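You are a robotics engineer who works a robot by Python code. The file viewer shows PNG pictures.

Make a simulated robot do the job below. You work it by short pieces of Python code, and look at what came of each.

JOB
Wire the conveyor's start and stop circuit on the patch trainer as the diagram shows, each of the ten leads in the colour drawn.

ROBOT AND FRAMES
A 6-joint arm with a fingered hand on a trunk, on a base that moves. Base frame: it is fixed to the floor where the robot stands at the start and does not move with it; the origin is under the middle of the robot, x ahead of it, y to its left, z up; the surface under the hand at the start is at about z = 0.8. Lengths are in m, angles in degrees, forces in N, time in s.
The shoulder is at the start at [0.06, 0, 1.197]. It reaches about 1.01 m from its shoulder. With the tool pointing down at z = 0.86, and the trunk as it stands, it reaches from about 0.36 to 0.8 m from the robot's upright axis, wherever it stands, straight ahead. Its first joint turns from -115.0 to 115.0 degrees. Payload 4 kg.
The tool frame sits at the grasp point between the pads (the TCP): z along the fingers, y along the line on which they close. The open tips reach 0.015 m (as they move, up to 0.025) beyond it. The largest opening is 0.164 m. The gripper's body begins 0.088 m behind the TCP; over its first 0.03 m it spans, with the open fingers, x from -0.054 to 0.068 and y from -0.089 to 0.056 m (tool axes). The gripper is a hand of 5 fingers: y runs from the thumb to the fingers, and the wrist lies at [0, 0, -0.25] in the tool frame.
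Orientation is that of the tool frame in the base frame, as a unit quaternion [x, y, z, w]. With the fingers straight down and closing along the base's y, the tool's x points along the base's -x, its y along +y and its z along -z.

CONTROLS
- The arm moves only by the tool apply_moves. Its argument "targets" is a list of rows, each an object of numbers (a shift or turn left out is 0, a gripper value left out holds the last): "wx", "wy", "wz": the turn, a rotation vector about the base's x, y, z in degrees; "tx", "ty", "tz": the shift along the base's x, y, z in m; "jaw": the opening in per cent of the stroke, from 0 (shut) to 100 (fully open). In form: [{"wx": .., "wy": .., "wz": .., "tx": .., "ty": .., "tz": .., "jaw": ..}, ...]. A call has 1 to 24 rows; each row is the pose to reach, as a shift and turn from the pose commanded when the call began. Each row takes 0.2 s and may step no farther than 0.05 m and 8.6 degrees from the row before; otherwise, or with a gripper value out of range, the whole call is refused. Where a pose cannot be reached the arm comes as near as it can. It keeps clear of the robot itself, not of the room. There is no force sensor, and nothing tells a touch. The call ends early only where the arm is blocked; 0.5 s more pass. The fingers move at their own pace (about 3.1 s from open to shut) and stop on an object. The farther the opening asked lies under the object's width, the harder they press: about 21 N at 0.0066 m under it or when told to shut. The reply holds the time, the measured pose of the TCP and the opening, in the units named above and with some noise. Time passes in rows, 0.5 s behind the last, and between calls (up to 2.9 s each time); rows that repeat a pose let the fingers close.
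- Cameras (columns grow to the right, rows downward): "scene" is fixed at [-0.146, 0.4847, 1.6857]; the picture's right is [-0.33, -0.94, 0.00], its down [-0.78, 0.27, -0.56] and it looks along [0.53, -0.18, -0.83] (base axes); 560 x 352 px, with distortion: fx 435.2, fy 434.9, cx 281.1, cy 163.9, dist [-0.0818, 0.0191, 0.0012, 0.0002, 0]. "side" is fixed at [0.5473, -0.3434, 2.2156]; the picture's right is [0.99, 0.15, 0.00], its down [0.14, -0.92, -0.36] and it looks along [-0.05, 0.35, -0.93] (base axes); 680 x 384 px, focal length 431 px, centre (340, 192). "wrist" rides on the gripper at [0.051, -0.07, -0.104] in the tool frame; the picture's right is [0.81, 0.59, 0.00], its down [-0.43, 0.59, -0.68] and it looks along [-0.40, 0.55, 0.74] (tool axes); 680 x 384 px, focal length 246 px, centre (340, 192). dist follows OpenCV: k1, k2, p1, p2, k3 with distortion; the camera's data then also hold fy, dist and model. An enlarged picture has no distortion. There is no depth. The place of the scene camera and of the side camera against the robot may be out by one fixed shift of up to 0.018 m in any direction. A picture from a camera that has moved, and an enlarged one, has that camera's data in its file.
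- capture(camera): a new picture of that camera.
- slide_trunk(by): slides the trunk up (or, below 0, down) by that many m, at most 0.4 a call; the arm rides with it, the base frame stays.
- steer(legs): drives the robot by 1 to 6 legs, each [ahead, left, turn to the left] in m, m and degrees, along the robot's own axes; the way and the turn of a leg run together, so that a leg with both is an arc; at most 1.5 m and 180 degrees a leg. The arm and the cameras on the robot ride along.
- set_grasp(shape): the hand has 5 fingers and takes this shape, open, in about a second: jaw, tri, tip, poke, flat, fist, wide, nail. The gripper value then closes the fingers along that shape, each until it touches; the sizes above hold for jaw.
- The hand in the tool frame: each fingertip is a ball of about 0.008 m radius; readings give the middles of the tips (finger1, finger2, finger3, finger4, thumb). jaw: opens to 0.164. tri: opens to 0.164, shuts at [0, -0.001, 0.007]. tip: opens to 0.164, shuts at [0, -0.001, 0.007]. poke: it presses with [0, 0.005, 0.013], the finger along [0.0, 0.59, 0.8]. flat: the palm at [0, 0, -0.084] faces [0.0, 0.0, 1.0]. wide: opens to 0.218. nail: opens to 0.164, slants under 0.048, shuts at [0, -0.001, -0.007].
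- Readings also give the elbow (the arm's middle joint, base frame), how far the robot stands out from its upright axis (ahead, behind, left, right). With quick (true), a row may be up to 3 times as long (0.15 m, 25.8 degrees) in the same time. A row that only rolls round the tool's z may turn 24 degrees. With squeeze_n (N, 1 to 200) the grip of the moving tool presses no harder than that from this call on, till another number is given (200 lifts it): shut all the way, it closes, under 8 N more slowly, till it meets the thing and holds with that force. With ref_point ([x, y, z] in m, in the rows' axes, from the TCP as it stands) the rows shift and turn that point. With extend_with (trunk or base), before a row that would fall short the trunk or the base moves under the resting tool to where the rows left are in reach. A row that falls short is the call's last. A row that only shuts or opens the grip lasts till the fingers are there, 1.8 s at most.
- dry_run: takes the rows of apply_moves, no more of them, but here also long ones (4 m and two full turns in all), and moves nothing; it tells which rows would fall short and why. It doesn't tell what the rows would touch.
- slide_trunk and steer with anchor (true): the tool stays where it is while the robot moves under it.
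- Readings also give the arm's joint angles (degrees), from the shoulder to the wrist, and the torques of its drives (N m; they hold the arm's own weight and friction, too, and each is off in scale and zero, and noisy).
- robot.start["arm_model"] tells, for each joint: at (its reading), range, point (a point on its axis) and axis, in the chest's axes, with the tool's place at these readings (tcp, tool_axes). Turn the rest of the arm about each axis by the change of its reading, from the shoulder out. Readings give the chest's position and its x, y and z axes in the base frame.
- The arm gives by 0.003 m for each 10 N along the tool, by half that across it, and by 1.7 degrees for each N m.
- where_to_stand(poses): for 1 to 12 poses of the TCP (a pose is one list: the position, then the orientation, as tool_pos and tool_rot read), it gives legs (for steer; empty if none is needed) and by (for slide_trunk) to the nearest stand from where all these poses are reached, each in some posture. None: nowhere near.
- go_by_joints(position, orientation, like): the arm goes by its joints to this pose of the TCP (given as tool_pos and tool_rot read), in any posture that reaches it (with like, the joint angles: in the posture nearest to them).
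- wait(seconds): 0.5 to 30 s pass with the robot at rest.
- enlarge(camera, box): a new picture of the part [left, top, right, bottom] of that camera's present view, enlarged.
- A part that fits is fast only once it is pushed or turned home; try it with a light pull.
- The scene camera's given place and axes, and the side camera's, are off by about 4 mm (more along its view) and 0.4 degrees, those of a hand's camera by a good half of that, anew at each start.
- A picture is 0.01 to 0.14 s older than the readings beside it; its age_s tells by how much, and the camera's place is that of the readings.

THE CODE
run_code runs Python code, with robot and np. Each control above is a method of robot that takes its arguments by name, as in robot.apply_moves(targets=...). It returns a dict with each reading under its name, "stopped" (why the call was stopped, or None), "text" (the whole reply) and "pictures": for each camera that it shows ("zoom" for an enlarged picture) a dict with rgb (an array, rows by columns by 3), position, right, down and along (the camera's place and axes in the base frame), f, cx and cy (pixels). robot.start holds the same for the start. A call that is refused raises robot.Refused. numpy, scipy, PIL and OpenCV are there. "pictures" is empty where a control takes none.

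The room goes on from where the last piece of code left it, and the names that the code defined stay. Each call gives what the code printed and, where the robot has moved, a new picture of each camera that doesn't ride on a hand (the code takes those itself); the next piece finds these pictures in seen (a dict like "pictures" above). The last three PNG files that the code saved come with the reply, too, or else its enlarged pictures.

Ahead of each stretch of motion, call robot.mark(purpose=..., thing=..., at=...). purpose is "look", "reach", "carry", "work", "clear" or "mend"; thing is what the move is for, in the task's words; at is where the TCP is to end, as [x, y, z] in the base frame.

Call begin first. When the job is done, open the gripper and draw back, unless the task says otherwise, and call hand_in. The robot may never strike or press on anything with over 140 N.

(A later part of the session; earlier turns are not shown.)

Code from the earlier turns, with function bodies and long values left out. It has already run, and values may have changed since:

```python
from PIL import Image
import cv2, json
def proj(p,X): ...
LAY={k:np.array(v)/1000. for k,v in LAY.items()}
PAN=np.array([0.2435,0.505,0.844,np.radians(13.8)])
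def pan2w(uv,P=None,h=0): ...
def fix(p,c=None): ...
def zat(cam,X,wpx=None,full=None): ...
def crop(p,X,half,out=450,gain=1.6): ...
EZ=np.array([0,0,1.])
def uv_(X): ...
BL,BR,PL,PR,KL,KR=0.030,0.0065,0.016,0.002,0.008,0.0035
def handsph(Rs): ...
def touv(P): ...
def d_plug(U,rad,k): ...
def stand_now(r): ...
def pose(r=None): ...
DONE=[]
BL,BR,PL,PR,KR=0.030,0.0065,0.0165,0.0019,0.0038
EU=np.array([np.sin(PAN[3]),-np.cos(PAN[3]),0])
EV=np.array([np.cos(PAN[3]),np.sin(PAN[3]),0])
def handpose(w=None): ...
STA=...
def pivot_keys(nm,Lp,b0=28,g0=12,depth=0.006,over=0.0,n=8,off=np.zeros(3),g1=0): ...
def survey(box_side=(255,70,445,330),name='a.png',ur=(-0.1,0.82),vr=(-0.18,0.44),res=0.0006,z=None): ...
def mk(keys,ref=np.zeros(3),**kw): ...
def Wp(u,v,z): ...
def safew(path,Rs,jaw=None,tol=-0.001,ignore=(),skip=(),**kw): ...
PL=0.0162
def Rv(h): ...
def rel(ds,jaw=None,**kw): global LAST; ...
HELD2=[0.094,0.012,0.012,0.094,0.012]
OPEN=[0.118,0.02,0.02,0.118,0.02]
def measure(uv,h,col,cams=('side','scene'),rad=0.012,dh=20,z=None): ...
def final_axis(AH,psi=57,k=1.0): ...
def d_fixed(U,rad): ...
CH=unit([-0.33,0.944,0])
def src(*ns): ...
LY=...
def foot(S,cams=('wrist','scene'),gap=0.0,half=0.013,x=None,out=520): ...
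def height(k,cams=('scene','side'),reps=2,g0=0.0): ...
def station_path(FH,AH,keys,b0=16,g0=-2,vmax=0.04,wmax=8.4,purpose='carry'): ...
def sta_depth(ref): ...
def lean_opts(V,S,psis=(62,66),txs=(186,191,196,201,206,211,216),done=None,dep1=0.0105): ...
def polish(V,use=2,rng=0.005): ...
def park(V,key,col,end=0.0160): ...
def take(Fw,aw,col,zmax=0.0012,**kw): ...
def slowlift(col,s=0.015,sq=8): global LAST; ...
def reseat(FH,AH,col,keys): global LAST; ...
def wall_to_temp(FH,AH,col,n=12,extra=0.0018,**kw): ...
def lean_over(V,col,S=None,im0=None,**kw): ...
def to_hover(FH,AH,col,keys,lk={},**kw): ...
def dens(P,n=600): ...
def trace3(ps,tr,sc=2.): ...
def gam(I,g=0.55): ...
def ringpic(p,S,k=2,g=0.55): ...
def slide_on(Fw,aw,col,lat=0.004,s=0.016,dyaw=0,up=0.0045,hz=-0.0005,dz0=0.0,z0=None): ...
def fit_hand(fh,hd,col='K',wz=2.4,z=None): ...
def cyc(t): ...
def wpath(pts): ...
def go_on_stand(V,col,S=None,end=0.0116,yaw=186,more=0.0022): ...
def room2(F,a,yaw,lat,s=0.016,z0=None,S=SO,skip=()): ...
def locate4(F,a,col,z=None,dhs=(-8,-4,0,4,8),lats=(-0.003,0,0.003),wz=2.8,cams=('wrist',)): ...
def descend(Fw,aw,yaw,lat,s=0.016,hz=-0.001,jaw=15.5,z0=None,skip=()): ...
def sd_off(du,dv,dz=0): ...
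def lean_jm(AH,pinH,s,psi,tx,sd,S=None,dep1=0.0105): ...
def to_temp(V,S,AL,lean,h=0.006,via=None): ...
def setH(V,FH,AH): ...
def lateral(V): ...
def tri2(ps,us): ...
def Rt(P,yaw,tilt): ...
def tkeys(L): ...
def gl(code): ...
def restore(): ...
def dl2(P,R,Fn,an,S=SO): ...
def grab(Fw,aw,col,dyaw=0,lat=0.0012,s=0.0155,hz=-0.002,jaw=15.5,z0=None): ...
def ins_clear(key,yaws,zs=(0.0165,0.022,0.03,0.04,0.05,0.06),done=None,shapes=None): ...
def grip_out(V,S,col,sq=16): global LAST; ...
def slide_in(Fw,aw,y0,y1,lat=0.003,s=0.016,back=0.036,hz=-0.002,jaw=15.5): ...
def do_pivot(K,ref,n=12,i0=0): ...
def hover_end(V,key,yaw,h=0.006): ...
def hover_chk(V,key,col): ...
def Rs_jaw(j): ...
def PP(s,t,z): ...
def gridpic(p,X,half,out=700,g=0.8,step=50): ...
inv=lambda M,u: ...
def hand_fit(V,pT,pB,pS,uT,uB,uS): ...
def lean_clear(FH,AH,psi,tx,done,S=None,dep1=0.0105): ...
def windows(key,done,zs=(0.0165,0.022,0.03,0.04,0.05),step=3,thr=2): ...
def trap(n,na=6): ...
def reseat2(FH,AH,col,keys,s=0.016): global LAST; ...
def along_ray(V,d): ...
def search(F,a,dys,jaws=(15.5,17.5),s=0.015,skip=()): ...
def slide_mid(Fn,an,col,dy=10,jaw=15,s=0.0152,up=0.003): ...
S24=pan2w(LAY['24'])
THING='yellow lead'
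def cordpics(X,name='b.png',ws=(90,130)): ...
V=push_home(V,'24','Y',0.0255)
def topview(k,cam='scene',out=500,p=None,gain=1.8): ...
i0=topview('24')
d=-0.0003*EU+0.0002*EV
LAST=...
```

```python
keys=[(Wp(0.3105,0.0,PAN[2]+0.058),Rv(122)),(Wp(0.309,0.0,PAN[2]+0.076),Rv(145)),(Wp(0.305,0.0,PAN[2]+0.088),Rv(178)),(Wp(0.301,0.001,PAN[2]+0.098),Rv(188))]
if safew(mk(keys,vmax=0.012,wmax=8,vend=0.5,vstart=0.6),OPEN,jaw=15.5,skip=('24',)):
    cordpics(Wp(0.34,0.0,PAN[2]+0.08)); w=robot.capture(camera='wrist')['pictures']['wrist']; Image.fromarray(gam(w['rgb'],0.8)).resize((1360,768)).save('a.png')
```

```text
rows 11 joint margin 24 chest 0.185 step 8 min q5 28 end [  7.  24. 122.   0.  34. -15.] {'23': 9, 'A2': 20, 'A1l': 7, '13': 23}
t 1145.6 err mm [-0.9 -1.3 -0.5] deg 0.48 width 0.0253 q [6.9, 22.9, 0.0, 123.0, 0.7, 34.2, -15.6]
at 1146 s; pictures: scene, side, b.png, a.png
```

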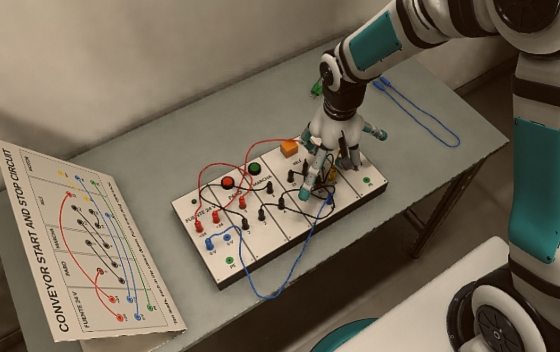

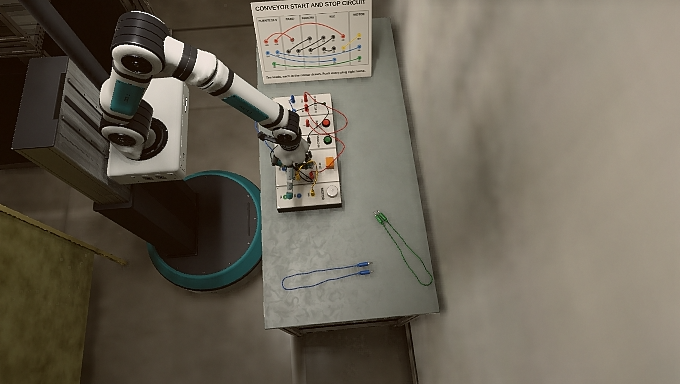

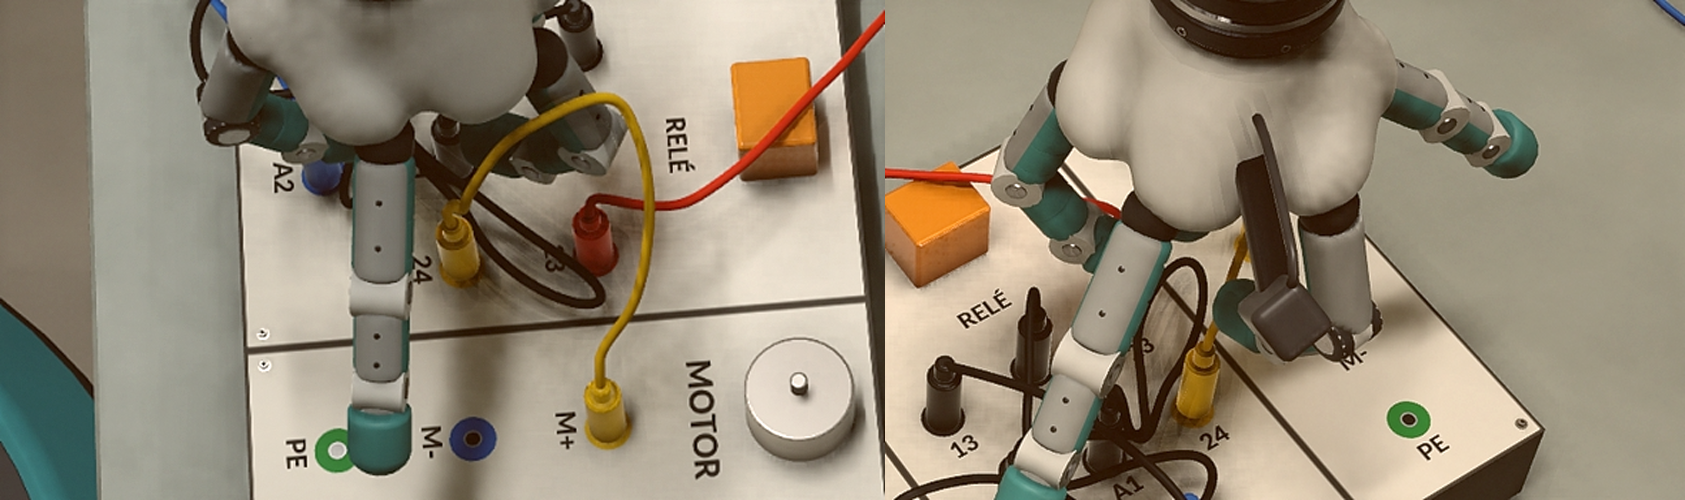

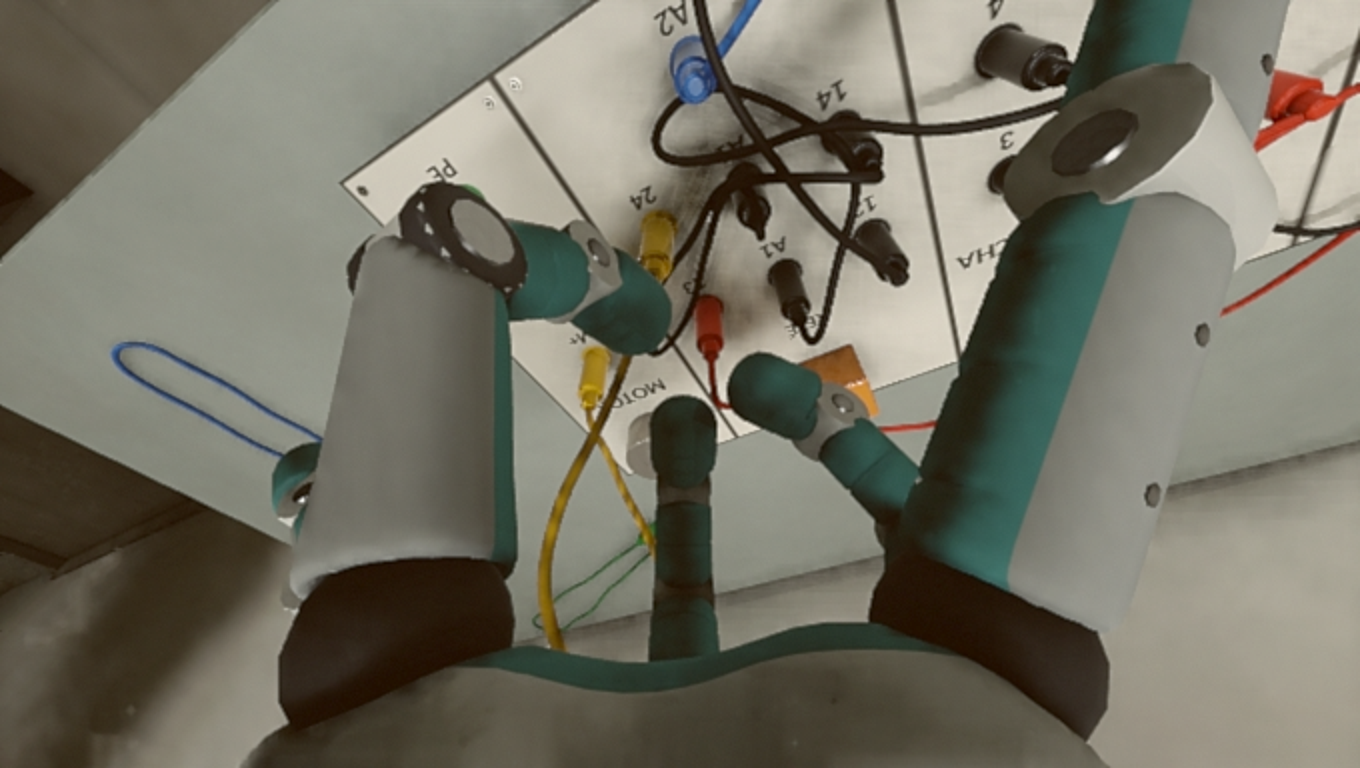

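```python
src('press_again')
keys=[(Wp(0.292,-0.022,PAN[2]+0.106),Rv(188)),(Wp(0.30,-0.055,PAN[2]+0.15),Rv(184)),(Wp(0.38,-0.07,PAN[2]+0.19),Rv(160))]
robot.mark(purpose='clear',thing=THING+' in socket 24',at=list(map(float,keys[-1][0])))
if safew(mk(keys,vmax=0.025,wmax=8,vend=0.5,vstart=0.4),OPEN,jaw=15.5):
    for k in ('M+','24','23','A1l'): print(k,height(k,reps=3))
    cordpics(Wp(0.34,0.04,PAN[2]+0.05)); ts=survey()
```

```text
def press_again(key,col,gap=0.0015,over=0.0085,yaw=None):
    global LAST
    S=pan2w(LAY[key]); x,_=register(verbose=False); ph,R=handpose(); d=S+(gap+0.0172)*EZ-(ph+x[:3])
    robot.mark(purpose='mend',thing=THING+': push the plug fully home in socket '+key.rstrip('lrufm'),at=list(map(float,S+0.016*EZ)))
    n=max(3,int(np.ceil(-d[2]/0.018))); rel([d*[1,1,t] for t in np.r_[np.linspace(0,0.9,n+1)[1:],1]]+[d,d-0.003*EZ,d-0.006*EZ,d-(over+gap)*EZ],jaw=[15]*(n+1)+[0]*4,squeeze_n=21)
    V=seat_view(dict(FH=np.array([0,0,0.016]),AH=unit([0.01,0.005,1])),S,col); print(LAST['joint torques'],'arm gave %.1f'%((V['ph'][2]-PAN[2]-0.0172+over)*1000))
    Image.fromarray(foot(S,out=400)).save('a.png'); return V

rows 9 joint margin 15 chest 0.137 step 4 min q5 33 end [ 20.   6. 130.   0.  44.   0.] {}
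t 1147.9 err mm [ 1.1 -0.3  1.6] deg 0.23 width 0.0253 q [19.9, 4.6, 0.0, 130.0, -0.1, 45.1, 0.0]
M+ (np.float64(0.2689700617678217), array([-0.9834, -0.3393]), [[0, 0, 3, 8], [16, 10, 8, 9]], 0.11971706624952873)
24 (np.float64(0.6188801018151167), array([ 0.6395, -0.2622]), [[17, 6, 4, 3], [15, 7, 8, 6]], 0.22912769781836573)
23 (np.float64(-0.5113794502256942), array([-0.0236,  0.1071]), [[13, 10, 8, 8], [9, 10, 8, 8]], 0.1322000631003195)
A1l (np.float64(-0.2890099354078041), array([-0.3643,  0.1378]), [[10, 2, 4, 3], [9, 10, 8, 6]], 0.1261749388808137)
at 1148 s; pictures: scene, side, b.png, a.png
```

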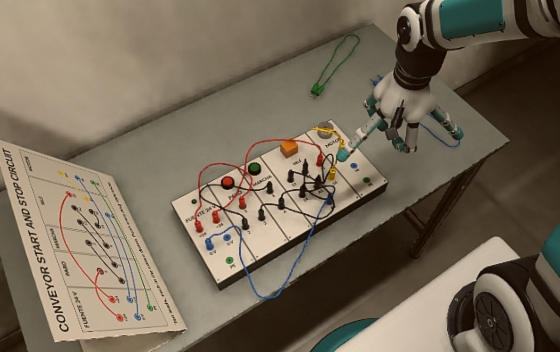

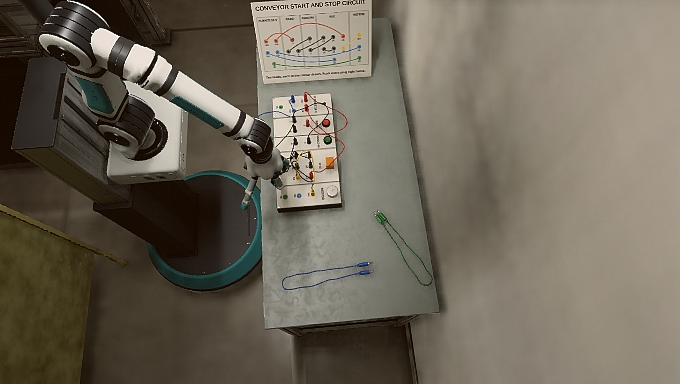

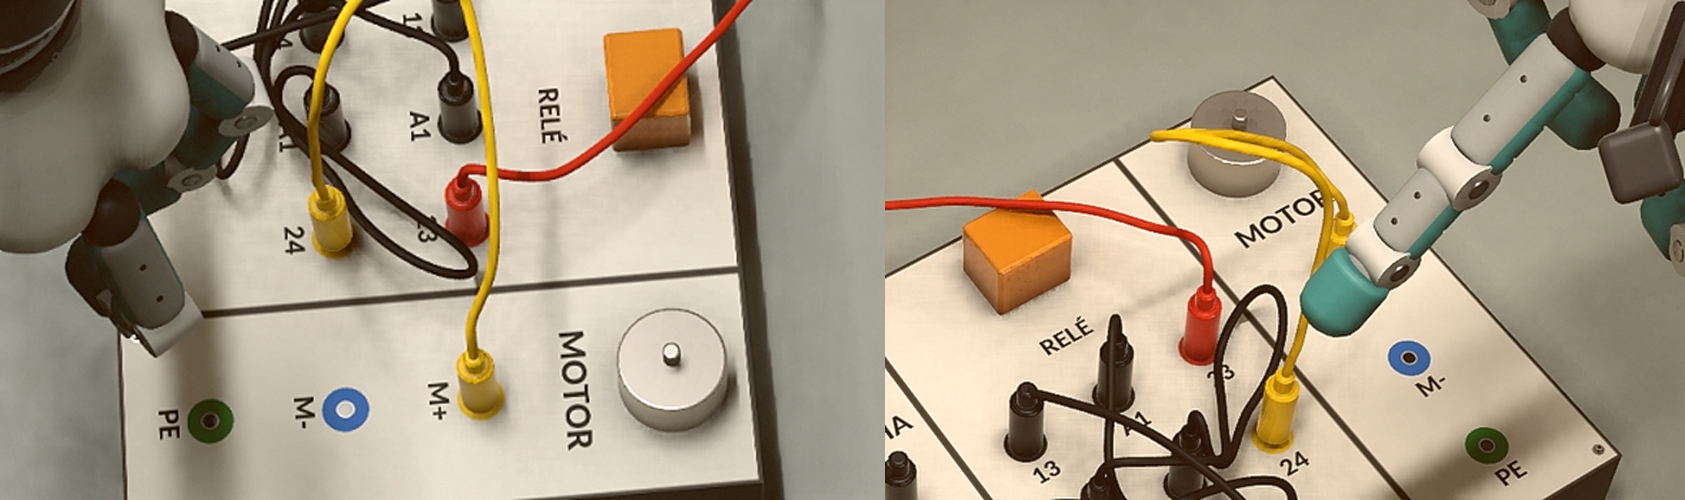

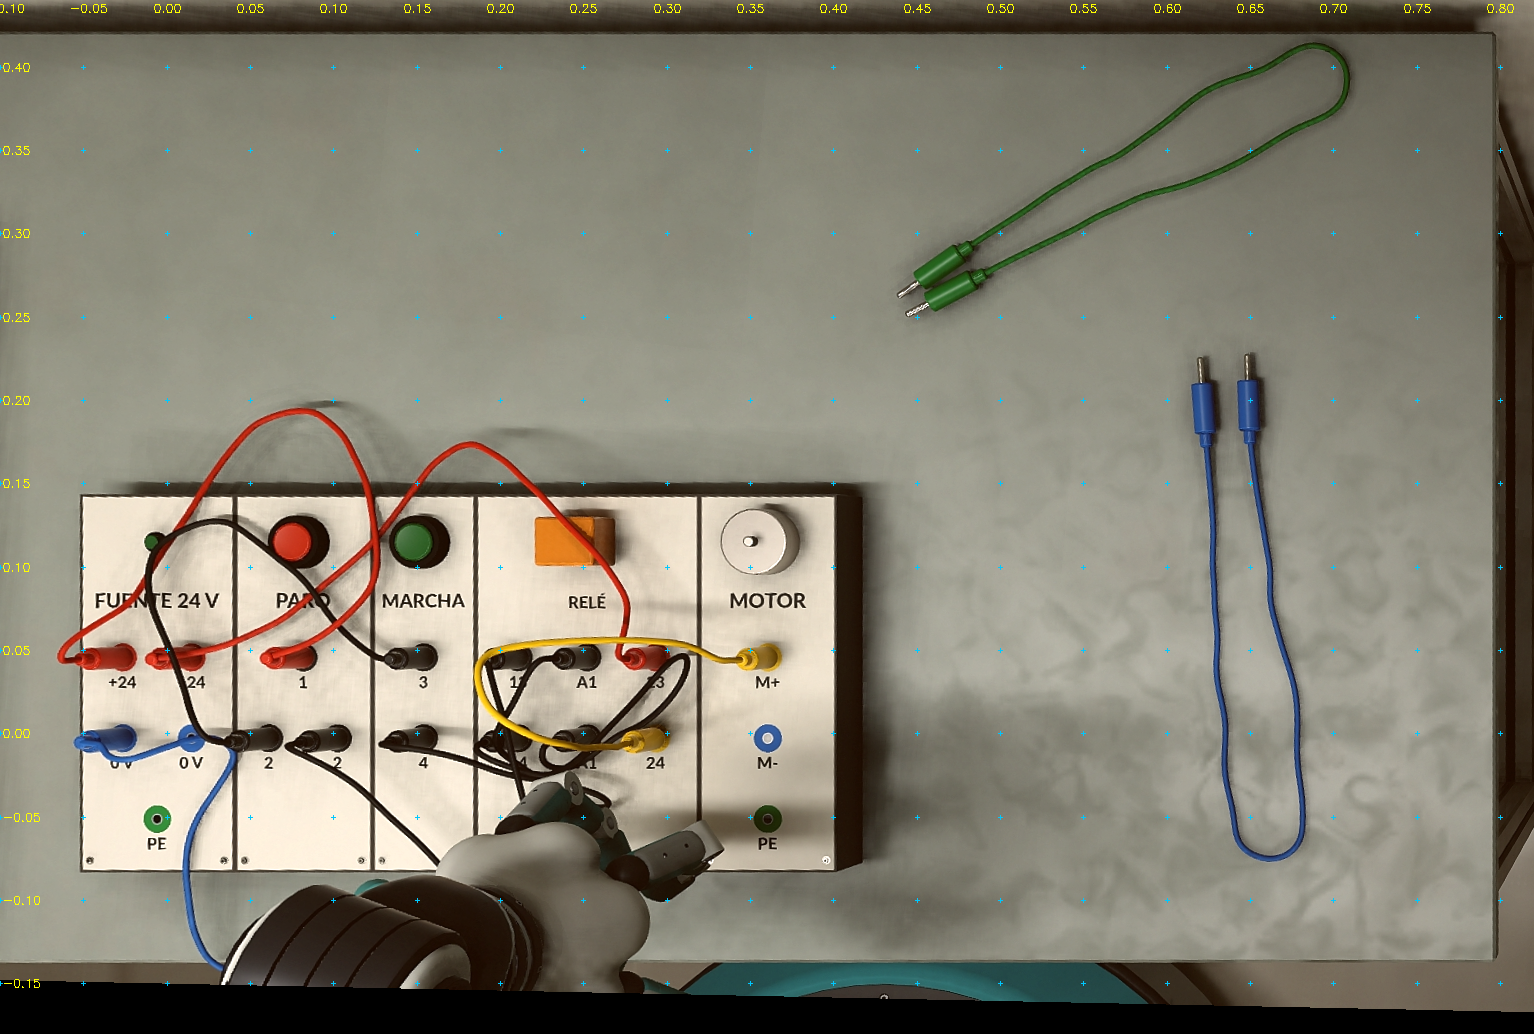

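```python
THING='blue lead'
ts=survey(name='a.png')
im=Image.open('a.png'); print(im.size)
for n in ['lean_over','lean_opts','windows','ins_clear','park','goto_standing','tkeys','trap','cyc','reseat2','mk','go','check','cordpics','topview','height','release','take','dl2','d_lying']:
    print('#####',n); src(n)
print(LY)
```

```text
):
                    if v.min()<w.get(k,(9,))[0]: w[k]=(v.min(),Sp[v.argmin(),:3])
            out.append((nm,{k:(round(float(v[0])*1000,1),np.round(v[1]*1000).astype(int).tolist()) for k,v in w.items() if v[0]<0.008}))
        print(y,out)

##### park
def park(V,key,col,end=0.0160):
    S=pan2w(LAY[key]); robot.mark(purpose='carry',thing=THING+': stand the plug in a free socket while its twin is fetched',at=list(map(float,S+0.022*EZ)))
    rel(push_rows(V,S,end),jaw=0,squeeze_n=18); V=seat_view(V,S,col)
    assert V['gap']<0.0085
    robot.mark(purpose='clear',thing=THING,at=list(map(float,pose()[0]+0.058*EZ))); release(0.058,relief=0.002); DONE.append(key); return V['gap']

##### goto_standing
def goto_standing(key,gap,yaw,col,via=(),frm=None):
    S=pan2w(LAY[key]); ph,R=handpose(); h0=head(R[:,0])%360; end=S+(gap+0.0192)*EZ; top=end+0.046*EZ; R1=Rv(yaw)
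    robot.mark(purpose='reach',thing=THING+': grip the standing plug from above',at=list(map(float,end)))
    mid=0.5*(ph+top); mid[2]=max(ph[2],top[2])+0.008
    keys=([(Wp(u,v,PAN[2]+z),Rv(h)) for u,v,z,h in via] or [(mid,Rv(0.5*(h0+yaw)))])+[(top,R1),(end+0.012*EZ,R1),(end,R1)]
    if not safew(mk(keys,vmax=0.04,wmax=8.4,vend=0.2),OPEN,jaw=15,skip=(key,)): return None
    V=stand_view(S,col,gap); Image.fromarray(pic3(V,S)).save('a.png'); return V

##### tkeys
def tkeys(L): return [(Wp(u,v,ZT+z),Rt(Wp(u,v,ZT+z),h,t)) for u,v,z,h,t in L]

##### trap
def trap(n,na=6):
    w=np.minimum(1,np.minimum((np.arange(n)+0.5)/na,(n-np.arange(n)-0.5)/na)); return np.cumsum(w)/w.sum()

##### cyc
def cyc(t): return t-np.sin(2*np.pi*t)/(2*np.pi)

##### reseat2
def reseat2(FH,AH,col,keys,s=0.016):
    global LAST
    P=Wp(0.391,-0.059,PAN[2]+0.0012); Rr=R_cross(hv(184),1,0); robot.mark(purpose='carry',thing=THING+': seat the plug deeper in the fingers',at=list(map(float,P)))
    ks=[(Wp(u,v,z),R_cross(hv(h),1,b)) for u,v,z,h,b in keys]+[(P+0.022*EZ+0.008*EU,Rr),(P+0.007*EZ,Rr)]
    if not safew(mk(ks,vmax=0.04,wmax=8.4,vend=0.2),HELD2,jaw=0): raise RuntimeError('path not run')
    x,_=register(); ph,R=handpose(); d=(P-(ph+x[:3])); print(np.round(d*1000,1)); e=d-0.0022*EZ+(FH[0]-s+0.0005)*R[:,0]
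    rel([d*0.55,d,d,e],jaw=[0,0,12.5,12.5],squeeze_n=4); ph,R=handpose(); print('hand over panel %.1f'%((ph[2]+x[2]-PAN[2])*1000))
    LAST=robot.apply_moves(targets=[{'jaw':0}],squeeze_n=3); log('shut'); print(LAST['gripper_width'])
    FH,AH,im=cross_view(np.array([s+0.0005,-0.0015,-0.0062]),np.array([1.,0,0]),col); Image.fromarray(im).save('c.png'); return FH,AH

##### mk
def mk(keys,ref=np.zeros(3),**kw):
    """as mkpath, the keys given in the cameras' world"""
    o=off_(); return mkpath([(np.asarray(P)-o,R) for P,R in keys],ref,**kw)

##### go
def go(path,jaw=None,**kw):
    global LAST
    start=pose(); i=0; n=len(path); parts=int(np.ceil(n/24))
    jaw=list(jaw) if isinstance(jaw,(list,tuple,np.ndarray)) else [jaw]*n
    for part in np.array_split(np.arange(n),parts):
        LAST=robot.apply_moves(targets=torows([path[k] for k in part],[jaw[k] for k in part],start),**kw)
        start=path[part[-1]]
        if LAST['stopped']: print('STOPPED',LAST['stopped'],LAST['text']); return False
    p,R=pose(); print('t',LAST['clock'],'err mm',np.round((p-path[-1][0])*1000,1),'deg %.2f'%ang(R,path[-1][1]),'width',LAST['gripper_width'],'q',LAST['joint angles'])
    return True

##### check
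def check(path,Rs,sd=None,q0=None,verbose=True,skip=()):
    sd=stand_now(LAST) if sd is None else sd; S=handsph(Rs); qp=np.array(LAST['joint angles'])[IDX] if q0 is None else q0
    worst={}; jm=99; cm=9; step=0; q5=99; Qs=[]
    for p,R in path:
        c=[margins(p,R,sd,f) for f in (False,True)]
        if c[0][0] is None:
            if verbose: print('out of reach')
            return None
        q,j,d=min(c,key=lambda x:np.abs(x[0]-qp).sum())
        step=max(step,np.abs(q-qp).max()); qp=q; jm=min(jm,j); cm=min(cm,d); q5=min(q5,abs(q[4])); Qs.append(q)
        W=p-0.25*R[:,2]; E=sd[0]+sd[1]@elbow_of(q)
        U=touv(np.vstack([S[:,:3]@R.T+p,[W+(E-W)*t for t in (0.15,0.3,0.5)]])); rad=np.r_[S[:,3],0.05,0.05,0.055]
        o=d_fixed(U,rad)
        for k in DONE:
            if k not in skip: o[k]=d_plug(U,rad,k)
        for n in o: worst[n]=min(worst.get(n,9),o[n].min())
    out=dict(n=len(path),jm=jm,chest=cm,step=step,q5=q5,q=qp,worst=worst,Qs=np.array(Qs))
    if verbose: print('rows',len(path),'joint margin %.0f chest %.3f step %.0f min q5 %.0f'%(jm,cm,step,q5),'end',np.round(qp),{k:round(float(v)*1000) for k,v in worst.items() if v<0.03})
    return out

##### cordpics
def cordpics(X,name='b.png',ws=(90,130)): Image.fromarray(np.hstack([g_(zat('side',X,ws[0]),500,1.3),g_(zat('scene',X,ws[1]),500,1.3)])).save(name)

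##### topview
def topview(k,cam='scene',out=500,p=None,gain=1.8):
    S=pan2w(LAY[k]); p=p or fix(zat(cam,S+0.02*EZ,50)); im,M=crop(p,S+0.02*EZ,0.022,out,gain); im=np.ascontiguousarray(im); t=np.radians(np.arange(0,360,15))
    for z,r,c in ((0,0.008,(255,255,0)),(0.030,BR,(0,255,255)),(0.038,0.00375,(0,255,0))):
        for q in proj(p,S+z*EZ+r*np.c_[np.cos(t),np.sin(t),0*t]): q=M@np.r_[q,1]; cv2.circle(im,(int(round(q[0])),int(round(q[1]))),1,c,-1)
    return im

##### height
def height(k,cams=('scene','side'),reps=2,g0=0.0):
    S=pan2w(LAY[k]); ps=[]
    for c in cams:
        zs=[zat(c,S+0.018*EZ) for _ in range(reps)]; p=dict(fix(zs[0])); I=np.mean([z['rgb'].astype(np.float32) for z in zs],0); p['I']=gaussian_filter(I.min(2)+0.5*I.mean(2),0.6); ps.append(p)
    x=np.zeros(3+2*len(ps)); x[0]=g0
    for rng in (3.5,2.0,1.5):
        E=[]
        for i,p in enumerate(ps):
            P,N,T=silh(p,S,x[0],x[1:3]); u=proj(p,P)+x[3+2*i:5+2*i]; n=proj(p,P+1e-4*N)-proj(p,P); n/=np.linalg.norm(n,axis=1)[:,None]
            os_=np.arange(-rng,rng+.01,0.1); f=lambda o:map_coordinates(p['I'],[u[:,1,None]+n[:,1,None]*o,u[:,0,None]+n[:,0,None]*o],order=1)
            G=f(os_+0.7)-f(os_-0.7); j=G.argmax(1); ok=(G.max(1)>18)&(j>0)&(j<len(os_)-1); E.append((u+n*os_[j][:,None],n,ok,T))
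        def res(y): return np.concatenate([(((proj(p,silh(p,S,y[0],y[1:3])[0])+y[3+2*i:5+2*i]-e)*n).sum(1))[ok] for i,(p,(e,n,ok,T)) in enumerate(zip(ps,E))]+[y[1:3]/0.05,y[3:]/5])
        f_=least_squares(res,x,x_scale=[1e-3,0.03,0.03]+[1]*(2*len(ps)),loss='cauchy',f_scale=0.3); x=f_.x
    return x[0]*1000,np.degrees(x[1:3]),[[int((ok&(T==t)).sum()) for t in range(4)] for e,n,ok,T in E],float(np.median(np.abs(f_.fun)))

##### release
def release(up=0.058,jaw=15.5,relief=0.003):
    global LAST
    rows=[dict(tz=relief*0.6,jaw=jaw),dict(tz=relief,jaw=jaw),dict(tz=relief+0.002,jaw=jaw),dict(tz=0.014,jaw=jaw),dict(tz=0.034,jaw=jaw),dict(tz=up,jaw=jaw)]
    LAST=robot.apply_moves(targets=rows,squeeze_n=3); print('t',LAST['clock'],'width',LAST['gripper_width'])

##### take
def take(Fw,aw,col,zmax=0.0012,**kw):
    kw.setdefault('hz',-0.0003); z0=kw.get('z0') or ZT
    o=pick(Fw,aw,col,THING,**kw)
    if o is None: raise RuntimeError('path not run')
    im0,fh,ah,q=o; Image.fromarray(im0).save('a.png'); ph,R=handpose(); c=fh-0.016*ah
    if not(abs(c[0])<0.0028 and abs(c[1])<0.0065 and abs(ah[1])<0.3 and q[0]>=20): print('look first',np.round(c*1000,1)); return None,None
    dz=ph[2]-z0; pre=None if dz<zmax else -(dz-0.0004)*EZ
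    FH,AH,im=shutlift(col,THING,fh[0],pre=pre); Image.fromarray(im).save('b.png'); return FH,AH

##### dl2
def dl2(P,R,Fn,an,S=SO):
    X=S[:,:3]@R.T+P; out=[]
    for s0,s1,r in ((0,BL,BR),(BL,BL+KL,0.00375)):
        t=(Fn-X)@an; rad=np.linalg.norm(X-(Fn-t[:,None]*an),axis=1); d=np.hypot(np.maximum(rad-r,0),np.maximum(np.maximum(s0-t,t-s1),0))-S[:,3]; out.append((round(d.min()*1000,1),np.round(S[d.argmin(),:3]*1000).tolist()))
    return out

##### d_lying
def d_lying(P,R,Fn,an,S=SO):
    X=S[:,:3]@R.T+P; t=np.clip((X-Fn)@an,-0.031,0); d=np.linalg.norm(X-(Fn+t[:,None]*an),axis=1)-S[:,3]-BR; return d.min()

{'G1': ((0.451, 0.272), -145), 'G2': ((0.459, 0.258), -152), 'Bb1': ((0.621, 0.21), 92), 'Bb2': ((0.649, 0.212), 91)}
at 1148 s; pictures: a.png
```

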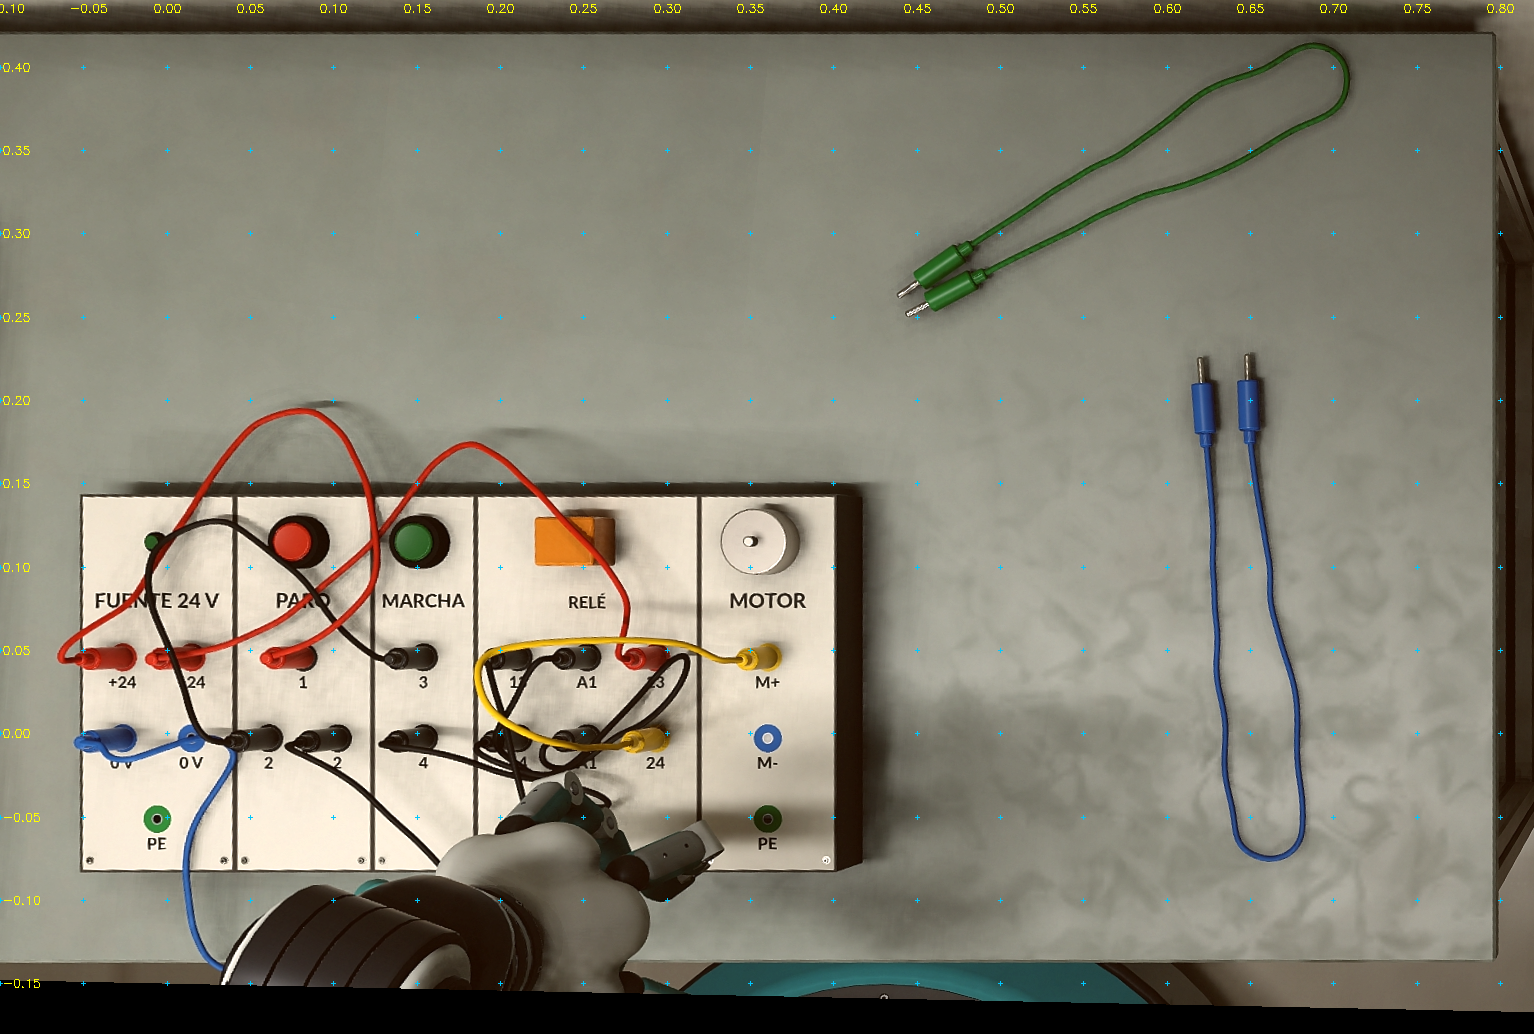

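```python
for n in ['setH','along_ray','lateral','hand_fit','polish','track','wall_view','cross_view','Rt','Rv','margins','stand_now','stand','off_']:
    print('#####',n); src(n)
print(LAST['text'])
p=robot.capture(camera='scene')['pictures']['scene']; Image.fromarray(p['rgb']).resize((1120,704)).save('b.png')
```

```text
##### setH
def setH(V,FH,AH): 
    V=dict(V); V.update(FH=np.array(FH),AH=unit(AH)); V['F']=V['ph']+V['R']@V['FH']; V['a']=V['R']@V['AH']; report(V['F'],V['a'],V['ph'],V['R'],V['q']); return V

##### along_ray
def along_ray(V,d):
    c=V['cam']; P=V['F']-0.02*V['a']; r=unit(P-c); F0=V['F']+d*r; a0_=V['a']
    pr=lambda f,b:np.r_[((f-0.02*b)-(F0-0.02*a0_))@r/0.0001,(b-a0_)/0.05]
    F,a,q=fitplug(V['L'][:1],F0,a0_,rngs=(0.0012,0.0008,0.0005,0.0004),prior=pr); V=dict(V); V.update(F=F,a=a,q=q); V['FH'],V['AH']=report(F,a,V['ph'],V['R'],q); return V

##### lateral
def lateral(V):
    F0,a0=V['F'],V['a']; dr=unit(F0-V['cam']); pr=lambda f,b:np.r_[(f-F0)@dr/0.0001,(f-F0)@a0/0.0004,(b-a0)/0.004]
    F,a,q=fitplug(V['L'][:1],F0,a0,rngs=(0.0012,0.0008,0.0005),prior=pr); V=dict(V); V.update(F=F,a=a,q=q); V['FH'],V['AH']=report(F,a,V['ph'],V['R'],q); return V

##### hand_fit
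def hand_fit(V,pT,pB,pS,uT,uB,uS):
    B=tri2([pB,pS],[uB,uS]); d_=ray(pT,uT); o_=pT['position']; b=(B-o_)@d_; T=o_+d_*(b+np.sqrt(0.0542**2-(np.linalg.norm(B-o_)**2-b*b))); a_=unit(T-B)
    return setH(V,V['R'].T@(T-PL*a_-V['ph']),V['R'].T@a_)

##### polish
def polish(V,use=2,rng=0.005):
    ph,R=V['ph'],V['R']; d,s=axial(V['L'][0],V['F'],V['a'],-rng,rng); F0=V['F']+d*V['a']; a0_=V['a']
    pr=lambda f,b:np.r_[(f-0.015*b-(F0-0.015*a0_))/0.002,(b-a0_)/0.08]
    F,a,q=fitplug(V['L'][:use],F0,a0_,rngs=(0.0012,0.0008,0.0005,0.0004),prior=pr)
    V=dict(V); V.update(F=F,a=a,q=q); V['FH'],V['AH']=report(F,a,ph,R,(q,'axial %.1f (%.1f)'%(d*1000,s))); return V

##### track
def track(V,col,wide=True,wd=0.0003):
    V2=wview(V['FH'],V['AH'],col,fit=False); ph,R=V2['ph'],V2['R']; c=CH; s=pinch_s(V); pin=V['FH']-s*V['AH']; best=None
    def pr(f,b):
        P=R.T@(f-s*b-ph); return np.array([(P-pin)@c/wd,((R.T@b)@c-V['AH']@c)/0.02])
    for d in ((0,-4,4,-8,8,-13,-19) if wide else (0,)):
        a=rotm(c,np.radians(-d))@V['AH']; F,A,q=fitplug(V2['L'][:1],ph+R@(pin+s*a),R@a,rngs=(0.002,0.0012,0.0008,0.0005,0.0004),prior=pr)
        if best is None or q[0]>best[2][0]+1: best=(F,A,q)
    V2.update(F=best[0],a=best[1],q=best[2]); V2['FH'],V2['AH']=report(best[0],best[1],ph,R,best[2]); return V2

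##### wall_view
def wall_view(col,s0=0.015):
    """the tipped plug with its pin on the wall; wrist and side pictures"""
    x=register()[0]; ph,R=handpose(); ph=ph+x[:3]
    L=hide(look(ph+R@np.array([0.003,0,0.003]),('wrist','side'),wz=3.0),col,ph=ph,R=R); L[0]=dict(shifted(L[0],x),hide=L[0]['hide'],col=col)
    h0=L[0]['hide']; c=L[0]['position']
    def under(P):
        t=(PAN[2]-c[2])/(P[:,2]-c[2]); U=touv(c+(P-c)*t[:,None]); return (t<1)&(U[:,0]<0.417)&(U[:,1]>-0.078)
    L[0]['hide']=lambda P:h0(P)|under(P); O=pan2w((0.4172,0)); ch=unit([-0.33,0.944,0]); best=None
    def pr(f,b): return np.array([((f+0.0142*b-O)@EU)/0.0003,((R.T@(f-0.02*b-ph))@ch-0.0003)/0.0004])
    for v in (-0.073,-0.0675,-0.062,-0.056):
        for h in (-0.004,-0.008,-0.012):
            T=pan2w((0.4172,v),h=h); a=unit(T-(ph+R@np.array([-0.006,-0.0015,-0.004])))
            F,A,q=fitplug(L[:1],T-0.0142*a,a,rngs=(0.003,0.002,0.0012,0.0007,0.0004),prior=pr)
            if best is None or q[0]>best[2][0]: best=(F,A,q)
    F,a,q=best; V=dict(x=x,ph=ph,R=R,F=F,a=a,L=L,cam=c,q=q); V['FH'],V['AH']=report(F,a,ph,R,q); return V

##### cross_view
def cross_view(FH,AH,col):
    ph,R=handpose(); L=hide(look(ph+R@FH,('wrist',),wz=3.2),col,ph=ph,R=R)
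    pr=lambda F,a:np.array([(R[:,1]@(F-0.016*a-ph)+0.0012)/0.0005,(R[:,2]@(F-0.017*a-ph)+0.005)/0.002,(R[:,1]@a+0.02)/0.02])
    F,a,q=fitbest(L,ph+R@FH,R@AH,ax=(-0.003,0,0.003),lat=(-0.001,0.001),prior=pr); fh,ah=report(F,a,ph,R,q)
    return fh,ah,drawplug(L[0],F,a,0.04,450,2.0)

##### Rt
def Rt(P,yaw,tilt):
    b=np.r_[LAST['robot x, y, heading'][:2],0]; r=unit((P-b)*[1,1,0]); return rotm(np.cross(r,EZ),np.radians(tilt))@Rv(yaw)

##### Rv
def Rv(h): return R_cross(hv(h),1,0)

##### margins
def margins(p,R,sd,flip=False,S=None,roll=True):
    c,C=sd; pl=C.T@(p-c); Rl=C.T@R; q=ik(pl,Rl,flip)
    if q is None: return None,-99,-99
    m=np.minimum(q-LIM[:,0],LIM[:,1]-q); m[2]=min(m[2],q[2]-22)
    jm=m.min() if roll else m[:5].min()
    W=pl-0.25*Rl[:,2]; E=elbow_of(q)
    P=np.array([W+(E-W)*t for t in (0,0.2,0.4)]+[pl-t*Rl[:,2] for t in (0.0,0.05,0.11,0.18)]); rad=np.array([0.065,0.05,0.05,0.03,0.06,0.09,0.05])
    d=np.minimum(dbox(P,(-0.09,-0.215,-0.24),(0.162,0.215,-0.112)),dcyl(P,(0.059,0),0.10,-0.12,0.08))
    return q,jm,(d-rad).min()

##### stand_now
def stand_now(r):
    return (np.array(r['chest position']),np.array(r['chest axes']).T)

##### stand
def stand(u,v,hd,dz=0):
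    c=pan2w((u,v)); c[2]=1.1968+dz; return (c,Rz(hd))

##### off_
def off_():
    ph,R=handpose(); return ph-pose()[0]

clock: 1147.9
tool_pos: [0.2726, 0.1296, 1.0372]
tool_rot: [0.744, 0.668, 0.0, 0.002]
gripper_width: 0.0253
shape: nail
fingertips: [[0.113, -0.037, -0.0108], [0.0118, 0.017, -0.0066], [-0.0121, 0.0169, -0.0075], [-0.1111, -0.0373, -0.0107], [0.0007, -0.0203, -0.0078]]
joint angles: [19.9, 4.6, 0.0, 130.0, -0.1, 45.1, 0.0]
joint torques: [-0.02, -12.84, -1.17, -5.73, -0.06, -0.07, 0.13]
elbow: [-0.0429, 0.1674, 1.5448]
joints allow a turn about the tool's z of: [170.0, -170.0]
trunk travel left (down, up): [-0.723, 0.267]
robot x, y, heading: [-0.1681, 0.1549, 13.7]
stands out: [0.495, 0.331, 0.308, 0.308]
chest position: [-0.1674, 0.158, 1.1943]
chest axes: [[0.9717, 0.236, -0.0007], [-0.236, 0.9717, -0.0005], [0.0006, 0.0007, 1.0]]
at 1148 s; pictures: b.png
```

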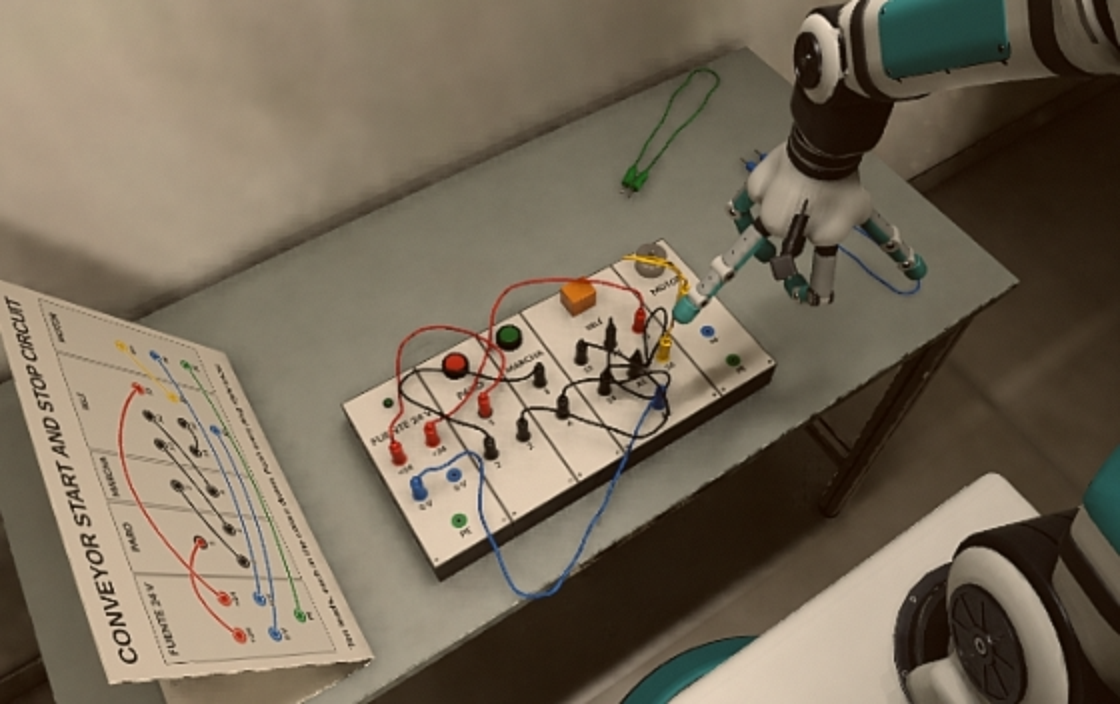

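```python
FHt=np.array([0.0085,0.0005,0.0065]); 
try:
    print(V['FH'],V['AH'])
except Exception as e: print(e)
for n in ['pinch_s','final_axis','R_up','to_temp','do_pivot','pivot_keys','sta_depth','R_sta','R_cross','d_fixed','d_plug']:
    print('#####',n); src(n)
print(CH,PL,BL,KL,BR)
```

```text
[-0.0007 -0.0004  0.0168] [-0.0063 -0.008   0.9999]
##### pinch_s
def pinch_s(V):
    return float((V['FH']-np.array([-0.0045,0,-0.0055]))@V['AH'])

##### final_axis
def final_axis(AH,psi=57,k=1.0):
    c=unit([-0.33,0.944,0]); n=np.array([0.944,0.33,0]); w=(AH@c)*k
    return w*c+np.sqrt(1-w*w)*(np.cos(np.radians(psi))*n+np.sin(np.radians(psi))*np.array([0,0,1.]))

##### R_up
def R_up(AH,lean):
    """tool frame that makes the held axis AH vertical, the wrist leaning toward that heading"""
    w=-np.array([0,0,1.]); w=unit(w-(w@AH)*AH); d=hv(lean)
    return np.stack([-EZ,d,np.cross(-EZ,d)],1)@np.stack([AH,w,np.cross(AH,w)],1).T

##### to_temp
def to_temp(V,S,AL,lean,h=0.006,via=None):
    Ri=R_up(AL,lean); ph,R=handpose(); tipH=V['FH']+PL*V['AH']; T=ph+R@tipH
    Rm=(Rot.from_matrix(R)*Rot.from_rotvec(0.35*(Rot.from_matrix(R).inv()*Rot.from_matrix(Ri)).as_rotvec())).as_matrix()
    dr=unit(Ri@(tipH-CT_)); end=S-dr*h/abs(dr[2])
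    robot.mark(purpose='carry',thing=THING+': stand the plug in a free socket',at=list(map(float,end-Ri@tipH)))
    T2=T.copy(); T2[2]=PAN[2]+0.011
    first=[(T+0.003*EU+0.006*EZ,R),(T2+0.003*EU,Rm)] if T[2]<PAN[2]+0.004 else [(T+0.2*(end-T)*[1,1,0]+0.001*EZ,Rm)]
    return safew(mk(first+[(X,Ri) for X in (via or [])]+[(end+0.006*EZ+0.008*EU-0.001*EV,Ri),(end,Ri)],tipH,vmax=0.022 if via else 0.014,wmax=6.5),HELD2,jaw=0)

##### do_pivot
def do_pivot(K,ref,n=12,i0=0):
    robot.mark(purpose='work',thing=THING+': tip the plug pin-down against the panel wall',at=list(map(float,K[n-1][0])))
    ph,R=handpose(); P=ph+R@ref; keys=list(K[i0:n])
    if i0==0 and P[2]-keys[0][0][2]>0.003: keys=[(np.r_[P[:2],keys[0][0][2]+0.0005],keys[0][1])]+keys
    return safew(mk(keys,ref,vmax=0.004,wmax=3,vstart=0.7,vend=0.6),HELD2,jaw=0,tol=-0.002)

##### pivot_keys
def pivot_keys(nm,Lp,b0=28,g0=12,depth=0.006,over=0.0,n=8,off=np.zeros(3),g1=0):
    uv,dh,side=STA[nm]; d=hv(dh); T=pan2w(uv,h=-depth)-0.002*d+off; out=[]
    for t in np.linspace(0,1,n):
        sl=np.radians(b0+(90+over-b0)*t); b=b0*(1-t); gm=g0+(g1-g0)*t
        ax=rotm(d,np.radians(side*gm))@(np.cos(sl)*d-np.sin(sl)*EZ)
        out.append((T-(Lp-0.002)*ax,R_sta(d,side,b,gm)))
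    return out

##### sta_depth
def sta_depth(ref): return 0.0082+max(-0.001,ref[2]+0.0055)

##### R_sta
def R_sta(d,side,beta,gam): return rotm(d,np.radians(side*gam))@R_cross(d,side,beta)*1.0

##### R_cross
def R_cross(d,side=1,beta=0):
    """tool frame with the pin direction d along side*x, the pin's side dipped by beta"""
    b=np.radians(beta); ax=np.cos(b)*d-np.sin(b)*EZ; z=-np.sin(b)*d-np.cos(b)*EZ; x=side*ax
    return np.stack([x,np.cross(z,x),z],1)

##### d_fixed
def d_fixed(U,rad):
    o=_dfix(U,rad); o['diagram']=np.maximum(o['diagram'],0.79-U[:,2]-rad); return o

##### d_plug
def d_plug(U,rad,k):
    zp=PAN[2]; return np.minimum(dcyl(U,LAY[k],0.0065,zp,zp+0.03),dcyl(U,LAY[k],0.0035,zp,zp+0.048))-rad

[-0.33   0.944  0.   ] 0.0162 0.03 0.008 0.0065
at 1148 s; pictures: none, as the robot has not moved
```

```python
AHt=final_axis(np.array([0.6,0.21,0.77]),50); FHt=np.array([-0.0045,0,-0.0055])+0.021*AHt
SPEf=pan2w(LAY['PEf']); sd=stand_now(LAST)
print('PEf')
for psi in (62,66):
  for tx in range(180,300,6):
    w,pinH,s=lean_clear(FHt,AHt,psi,tx,DONE+['M-','0Vr','PEm'],S=SPEf)
    print(psi,tx,w,'jm %.0f'%lean_jm(AHt,pinH,s,psi,tx,sd,S=SPEf))
print('PEm with M-')
for psi in (62,66):
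  for tx in range(204,256,6):
    w,pinH,s=lean_clear(FHt,AHt,psi,tx,DONE+['M-'])
    print(psi,tx,w,'jm %.0f'%lean_jm(AHt,pinH,s,psi,tx,sd))
```

```text
PEf
62 180 {'0Vl': -3, '0Vr': -5} jm 21
62 186 {'0Vl': 2, '0Vr': -2} jm 23
62 192 {'0Vl': 7, '0Vr': 1} jm 24
62 198 {'0Vr': 3} jm 26
62 204 {'0Vl': 4, '0Vr': 5} jm 28
62 210 {'0Vl': -1} jm 30
62 216 {'0Vl': -4} jm 32
62 222 {'0Vl': -5} jm 34
62 228 {'0Vl': -4, '2l': 6} jm 32
62 234 {'0Vl': -1, '2l': 3} jm 30
62 240 {'0Vl': 2, '2l': 3} jm 28
62 246 {'0Vl': 4, '2l': 6} jm 26
62 252 {'0Vl': 6} jm 24
62 258 {} jm 22
62 264 {} jm 20
62 270 {} jm 18
62 276 {'+24r': 7} jm 16
62 282 {'+24r': 7} jm 15
62 288 {} jm 13
62 294 {} jm 12
66 180 {'0Vl': -1, '0Vr': -5} jm 26
66 186 {'0Vl': 2, '0Vr': -3} jm 28
66 192 {'0Vl': 7, '0Vr': 0} jm 29
66 198 {'0Vr': 1} jm 31
66 204 {'0Vl': 5, '0Vr': 3} jm 32
66 210 {'0Vl': 0, '0Vr': 6} jm 34
66 216 {'0Vl': -3} jm 34
66 222 {'0Vl': -5} jm 32
66 228 {'0Vl': -4, '2l': 2} jm 31
66 234 {'0Vl': -1, '2l': -2} jm 29
66 240 {'0Vl': 0, '2l': -2} jm 27
66 246 {'0Vl': 1, '2l': 3} jm 25
66 252 {'0Vl': 4} jm 24
66 258 {'0Vl': 7} jm 22
66 264 {} jm 20
66 270 {'+24r': 6} jm 19
66 276 {'+24r': 1} jm 17
66 282 {'+24r': 1} jm 16
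66 288 {'+24r': 7} jm 15
66 294 {'+24l': 6} jm 14
PEm with M-
62 204 {'24': 3, 'M-': -6} jm 15
62 210 {'M-': -3} jm 13
62 216 {'M-': -2} jm 12
62 222 {'M-': 0} jm 10
62 228 {'M-': 3} jm 8
62 234 {'M-': 6} jm 7
62 240 {} jm 5
62 246 {} jm 4
62 252 {} jm 3
66 204 {'24': 4, 'M-': -6} jm 15
66 210 {'M-': -4} jm 14
66 216 {'M-': -4} jm 12
66 222 {'M-': -3} jm 11
66 228 {'M-': 0} jm 9
66 234 {'M-': 3} jm 8
66 240 {'M-': 7} jm 7
66 246 {} jm 6
66 252 {} jm 5
at 1148 s; pictures: none, as the robot has not moved
```

```python
FH0=np.array([0.016,-0.001,-0.0062]); AH0=np.array([1.,0,0]); s_=float(FH0[0]-0.0003); ref=FH0-s_*AH0
K=pivot_keys('NR',s_+PL+0.001,b0=16,g0=-2,n=19,depth=0.0075)
Sp=handsph(HELD2)
for i in (0,3,6,9,11):
    P,R=K[i]; p=P-R@ref; U=touv(Sp[:,:3]@R.T+p); o=d_fixed(U,Sp[:,3])
    for k in DONE+['M-','PEm']: o[k]=d_plug(U,Sp[:,3],k)
    print(i,np.round(uv_(p)-[0,0,PAN[2]],4),{k:(round(float(v.min())*1000,1),np.round(Sp[v.argmin(),:3]*1000).astype(int).tolist()) for k,v in o.items() if v.min()<0.02})
print(STA)
ims=[]
Fb1,ab1,im=measure((0.621,0.195),92,'B'); ims.append(im)
Fb2,ab2,im=measure((0.649,0.197),91,'B'); ims.append(im)
Image.fromarray(np.vstack(ims)).save('a.png')
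print('Bb1'); search(Fb1,ab1,(-9,0,7),skip=('Bb1',))
print('Bb2'); search(Fb2,ab2,(-9,0,7),skip=('Bb2',))
```

```text
0 [ 0.4487 -0.0666 -0.0048] {'panel': (2.1, [23, 32, -20]), 'table': (1.9, [89, -29, 3]), 'PEm': (18.6, [29, 39, -69])}
3 [ 0.4459 -0.0668  0.0012] {'panel': (5.1, [19, 25, -13]), 'table': (12.1, [89, -29, 3])}
6 [ 0.4419 -0.0668  0.0066] {'panel': (7.7, [14, 19, -9]), 'M-': (18.8, [33, 45, -36])}
9 [ 0.4368 -0.0668  0.0111] {'panel': (8.2, [89, -29, 3]), 'M-': (18.1, [33, 45, -36]), 'PEm': (19.1, [28, 39, -28])}
11 [ 0.4328 -0.0668  0.0135] {'panel': (8.3, [89, -29, 3]), 'M-': (15.9, [33, 45, -36]), 'PEm': (17.5, [28, 39, -28])}
{'NR': ((0.415, -0.0675), 180, 1), 'FL': ((-0.015, 0.142), -90, -1), 'NL': ((-0.015, -0.078), 90, 1), 'FRr': ((0.416, 0.132), 180, -1), 'FLl': ((-0.025, 0.132), 0, 1), 'NRn': ((0.406, -0.078), 90, -1)}
plug [0.621  0.2099] heading 94 (48, 52) [0.99, 0.43] 1
plug [0.6486 0.2117] heading 92 (49, 50) [0.99, 0.22] 1
Bb1
15.5 -9 plug 4.0 lat 3.5 ({'Bb2': -14.0}, array([ -0., -62., -38.])) [31. 82. 36.  0. 62. 64.]
15.5 0 plug 5.3 lat 2.5 ({'Bb2': -12.5}, array([ -0., -62., -38.])) [31. 82. 36.  0. 62. 55.]
15.5 7 plug 4.3 lat 3.0 ({'Bb2': -14.4}, array([ -0., -62., -38.])) [31. 82. 35.  0. 62. 48.]
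17.5 -9 plug 5.6 lat 3.5 ({'Bb2': -15.4}, array([ -0., -64., -39.])) [31. 82. 36.  0. 62. 64.]
17.5 0 plug 6.9 lat 2.5 ({'Bb2': -13.9}, array([ -0., -64., -39.])) [31. 82. 36.  0. 62. 55.]
17.5 7 plug 5.8 lat 3.5 ({'Bb2': -16.0}, array([ -0., -64., -39.])) [31. 82. 35.  0. 62. 48.]
Bb2
15.5 -9 plug 4.0 lat 3.5 ({'Bb1': -13.7}, array([ -0., -62., -38.])) [33. 91. 18.  0. 71. 64.]
15.5 0 plug 5.3 lat 2.5 ({'Bb1': -13.1}, array([ -0., -62., -38.])) [32. 91. 18.  0. 71. 55.]
15.5 7 plug 4.3 lat 3.0 ({'Bb1': -13.5}, array([ -0., -62., -38.])) [32. 92. 16.  0. 71. 48.]
17.5 -9 plug 5.6 lat 3.5 ({'Bb1': -12.9}, array([ -0., -64., -39.])) [33. 91. 18.  0. 71. 64.]
17.5 0 plug 6.9 lat 2.5 ({'Bb1': -12.6}, array([ -0., -64., -39.])) [32. 91. 18.  0. 71. 55.]
17.5 7 plug 5.8 lat 3.5 ({'Bb1': -12.8}, array([ -0., -64., -39.])) [32. 93. 15.  0. 72. 48.]
at 1148 s; pictures: a.png
```

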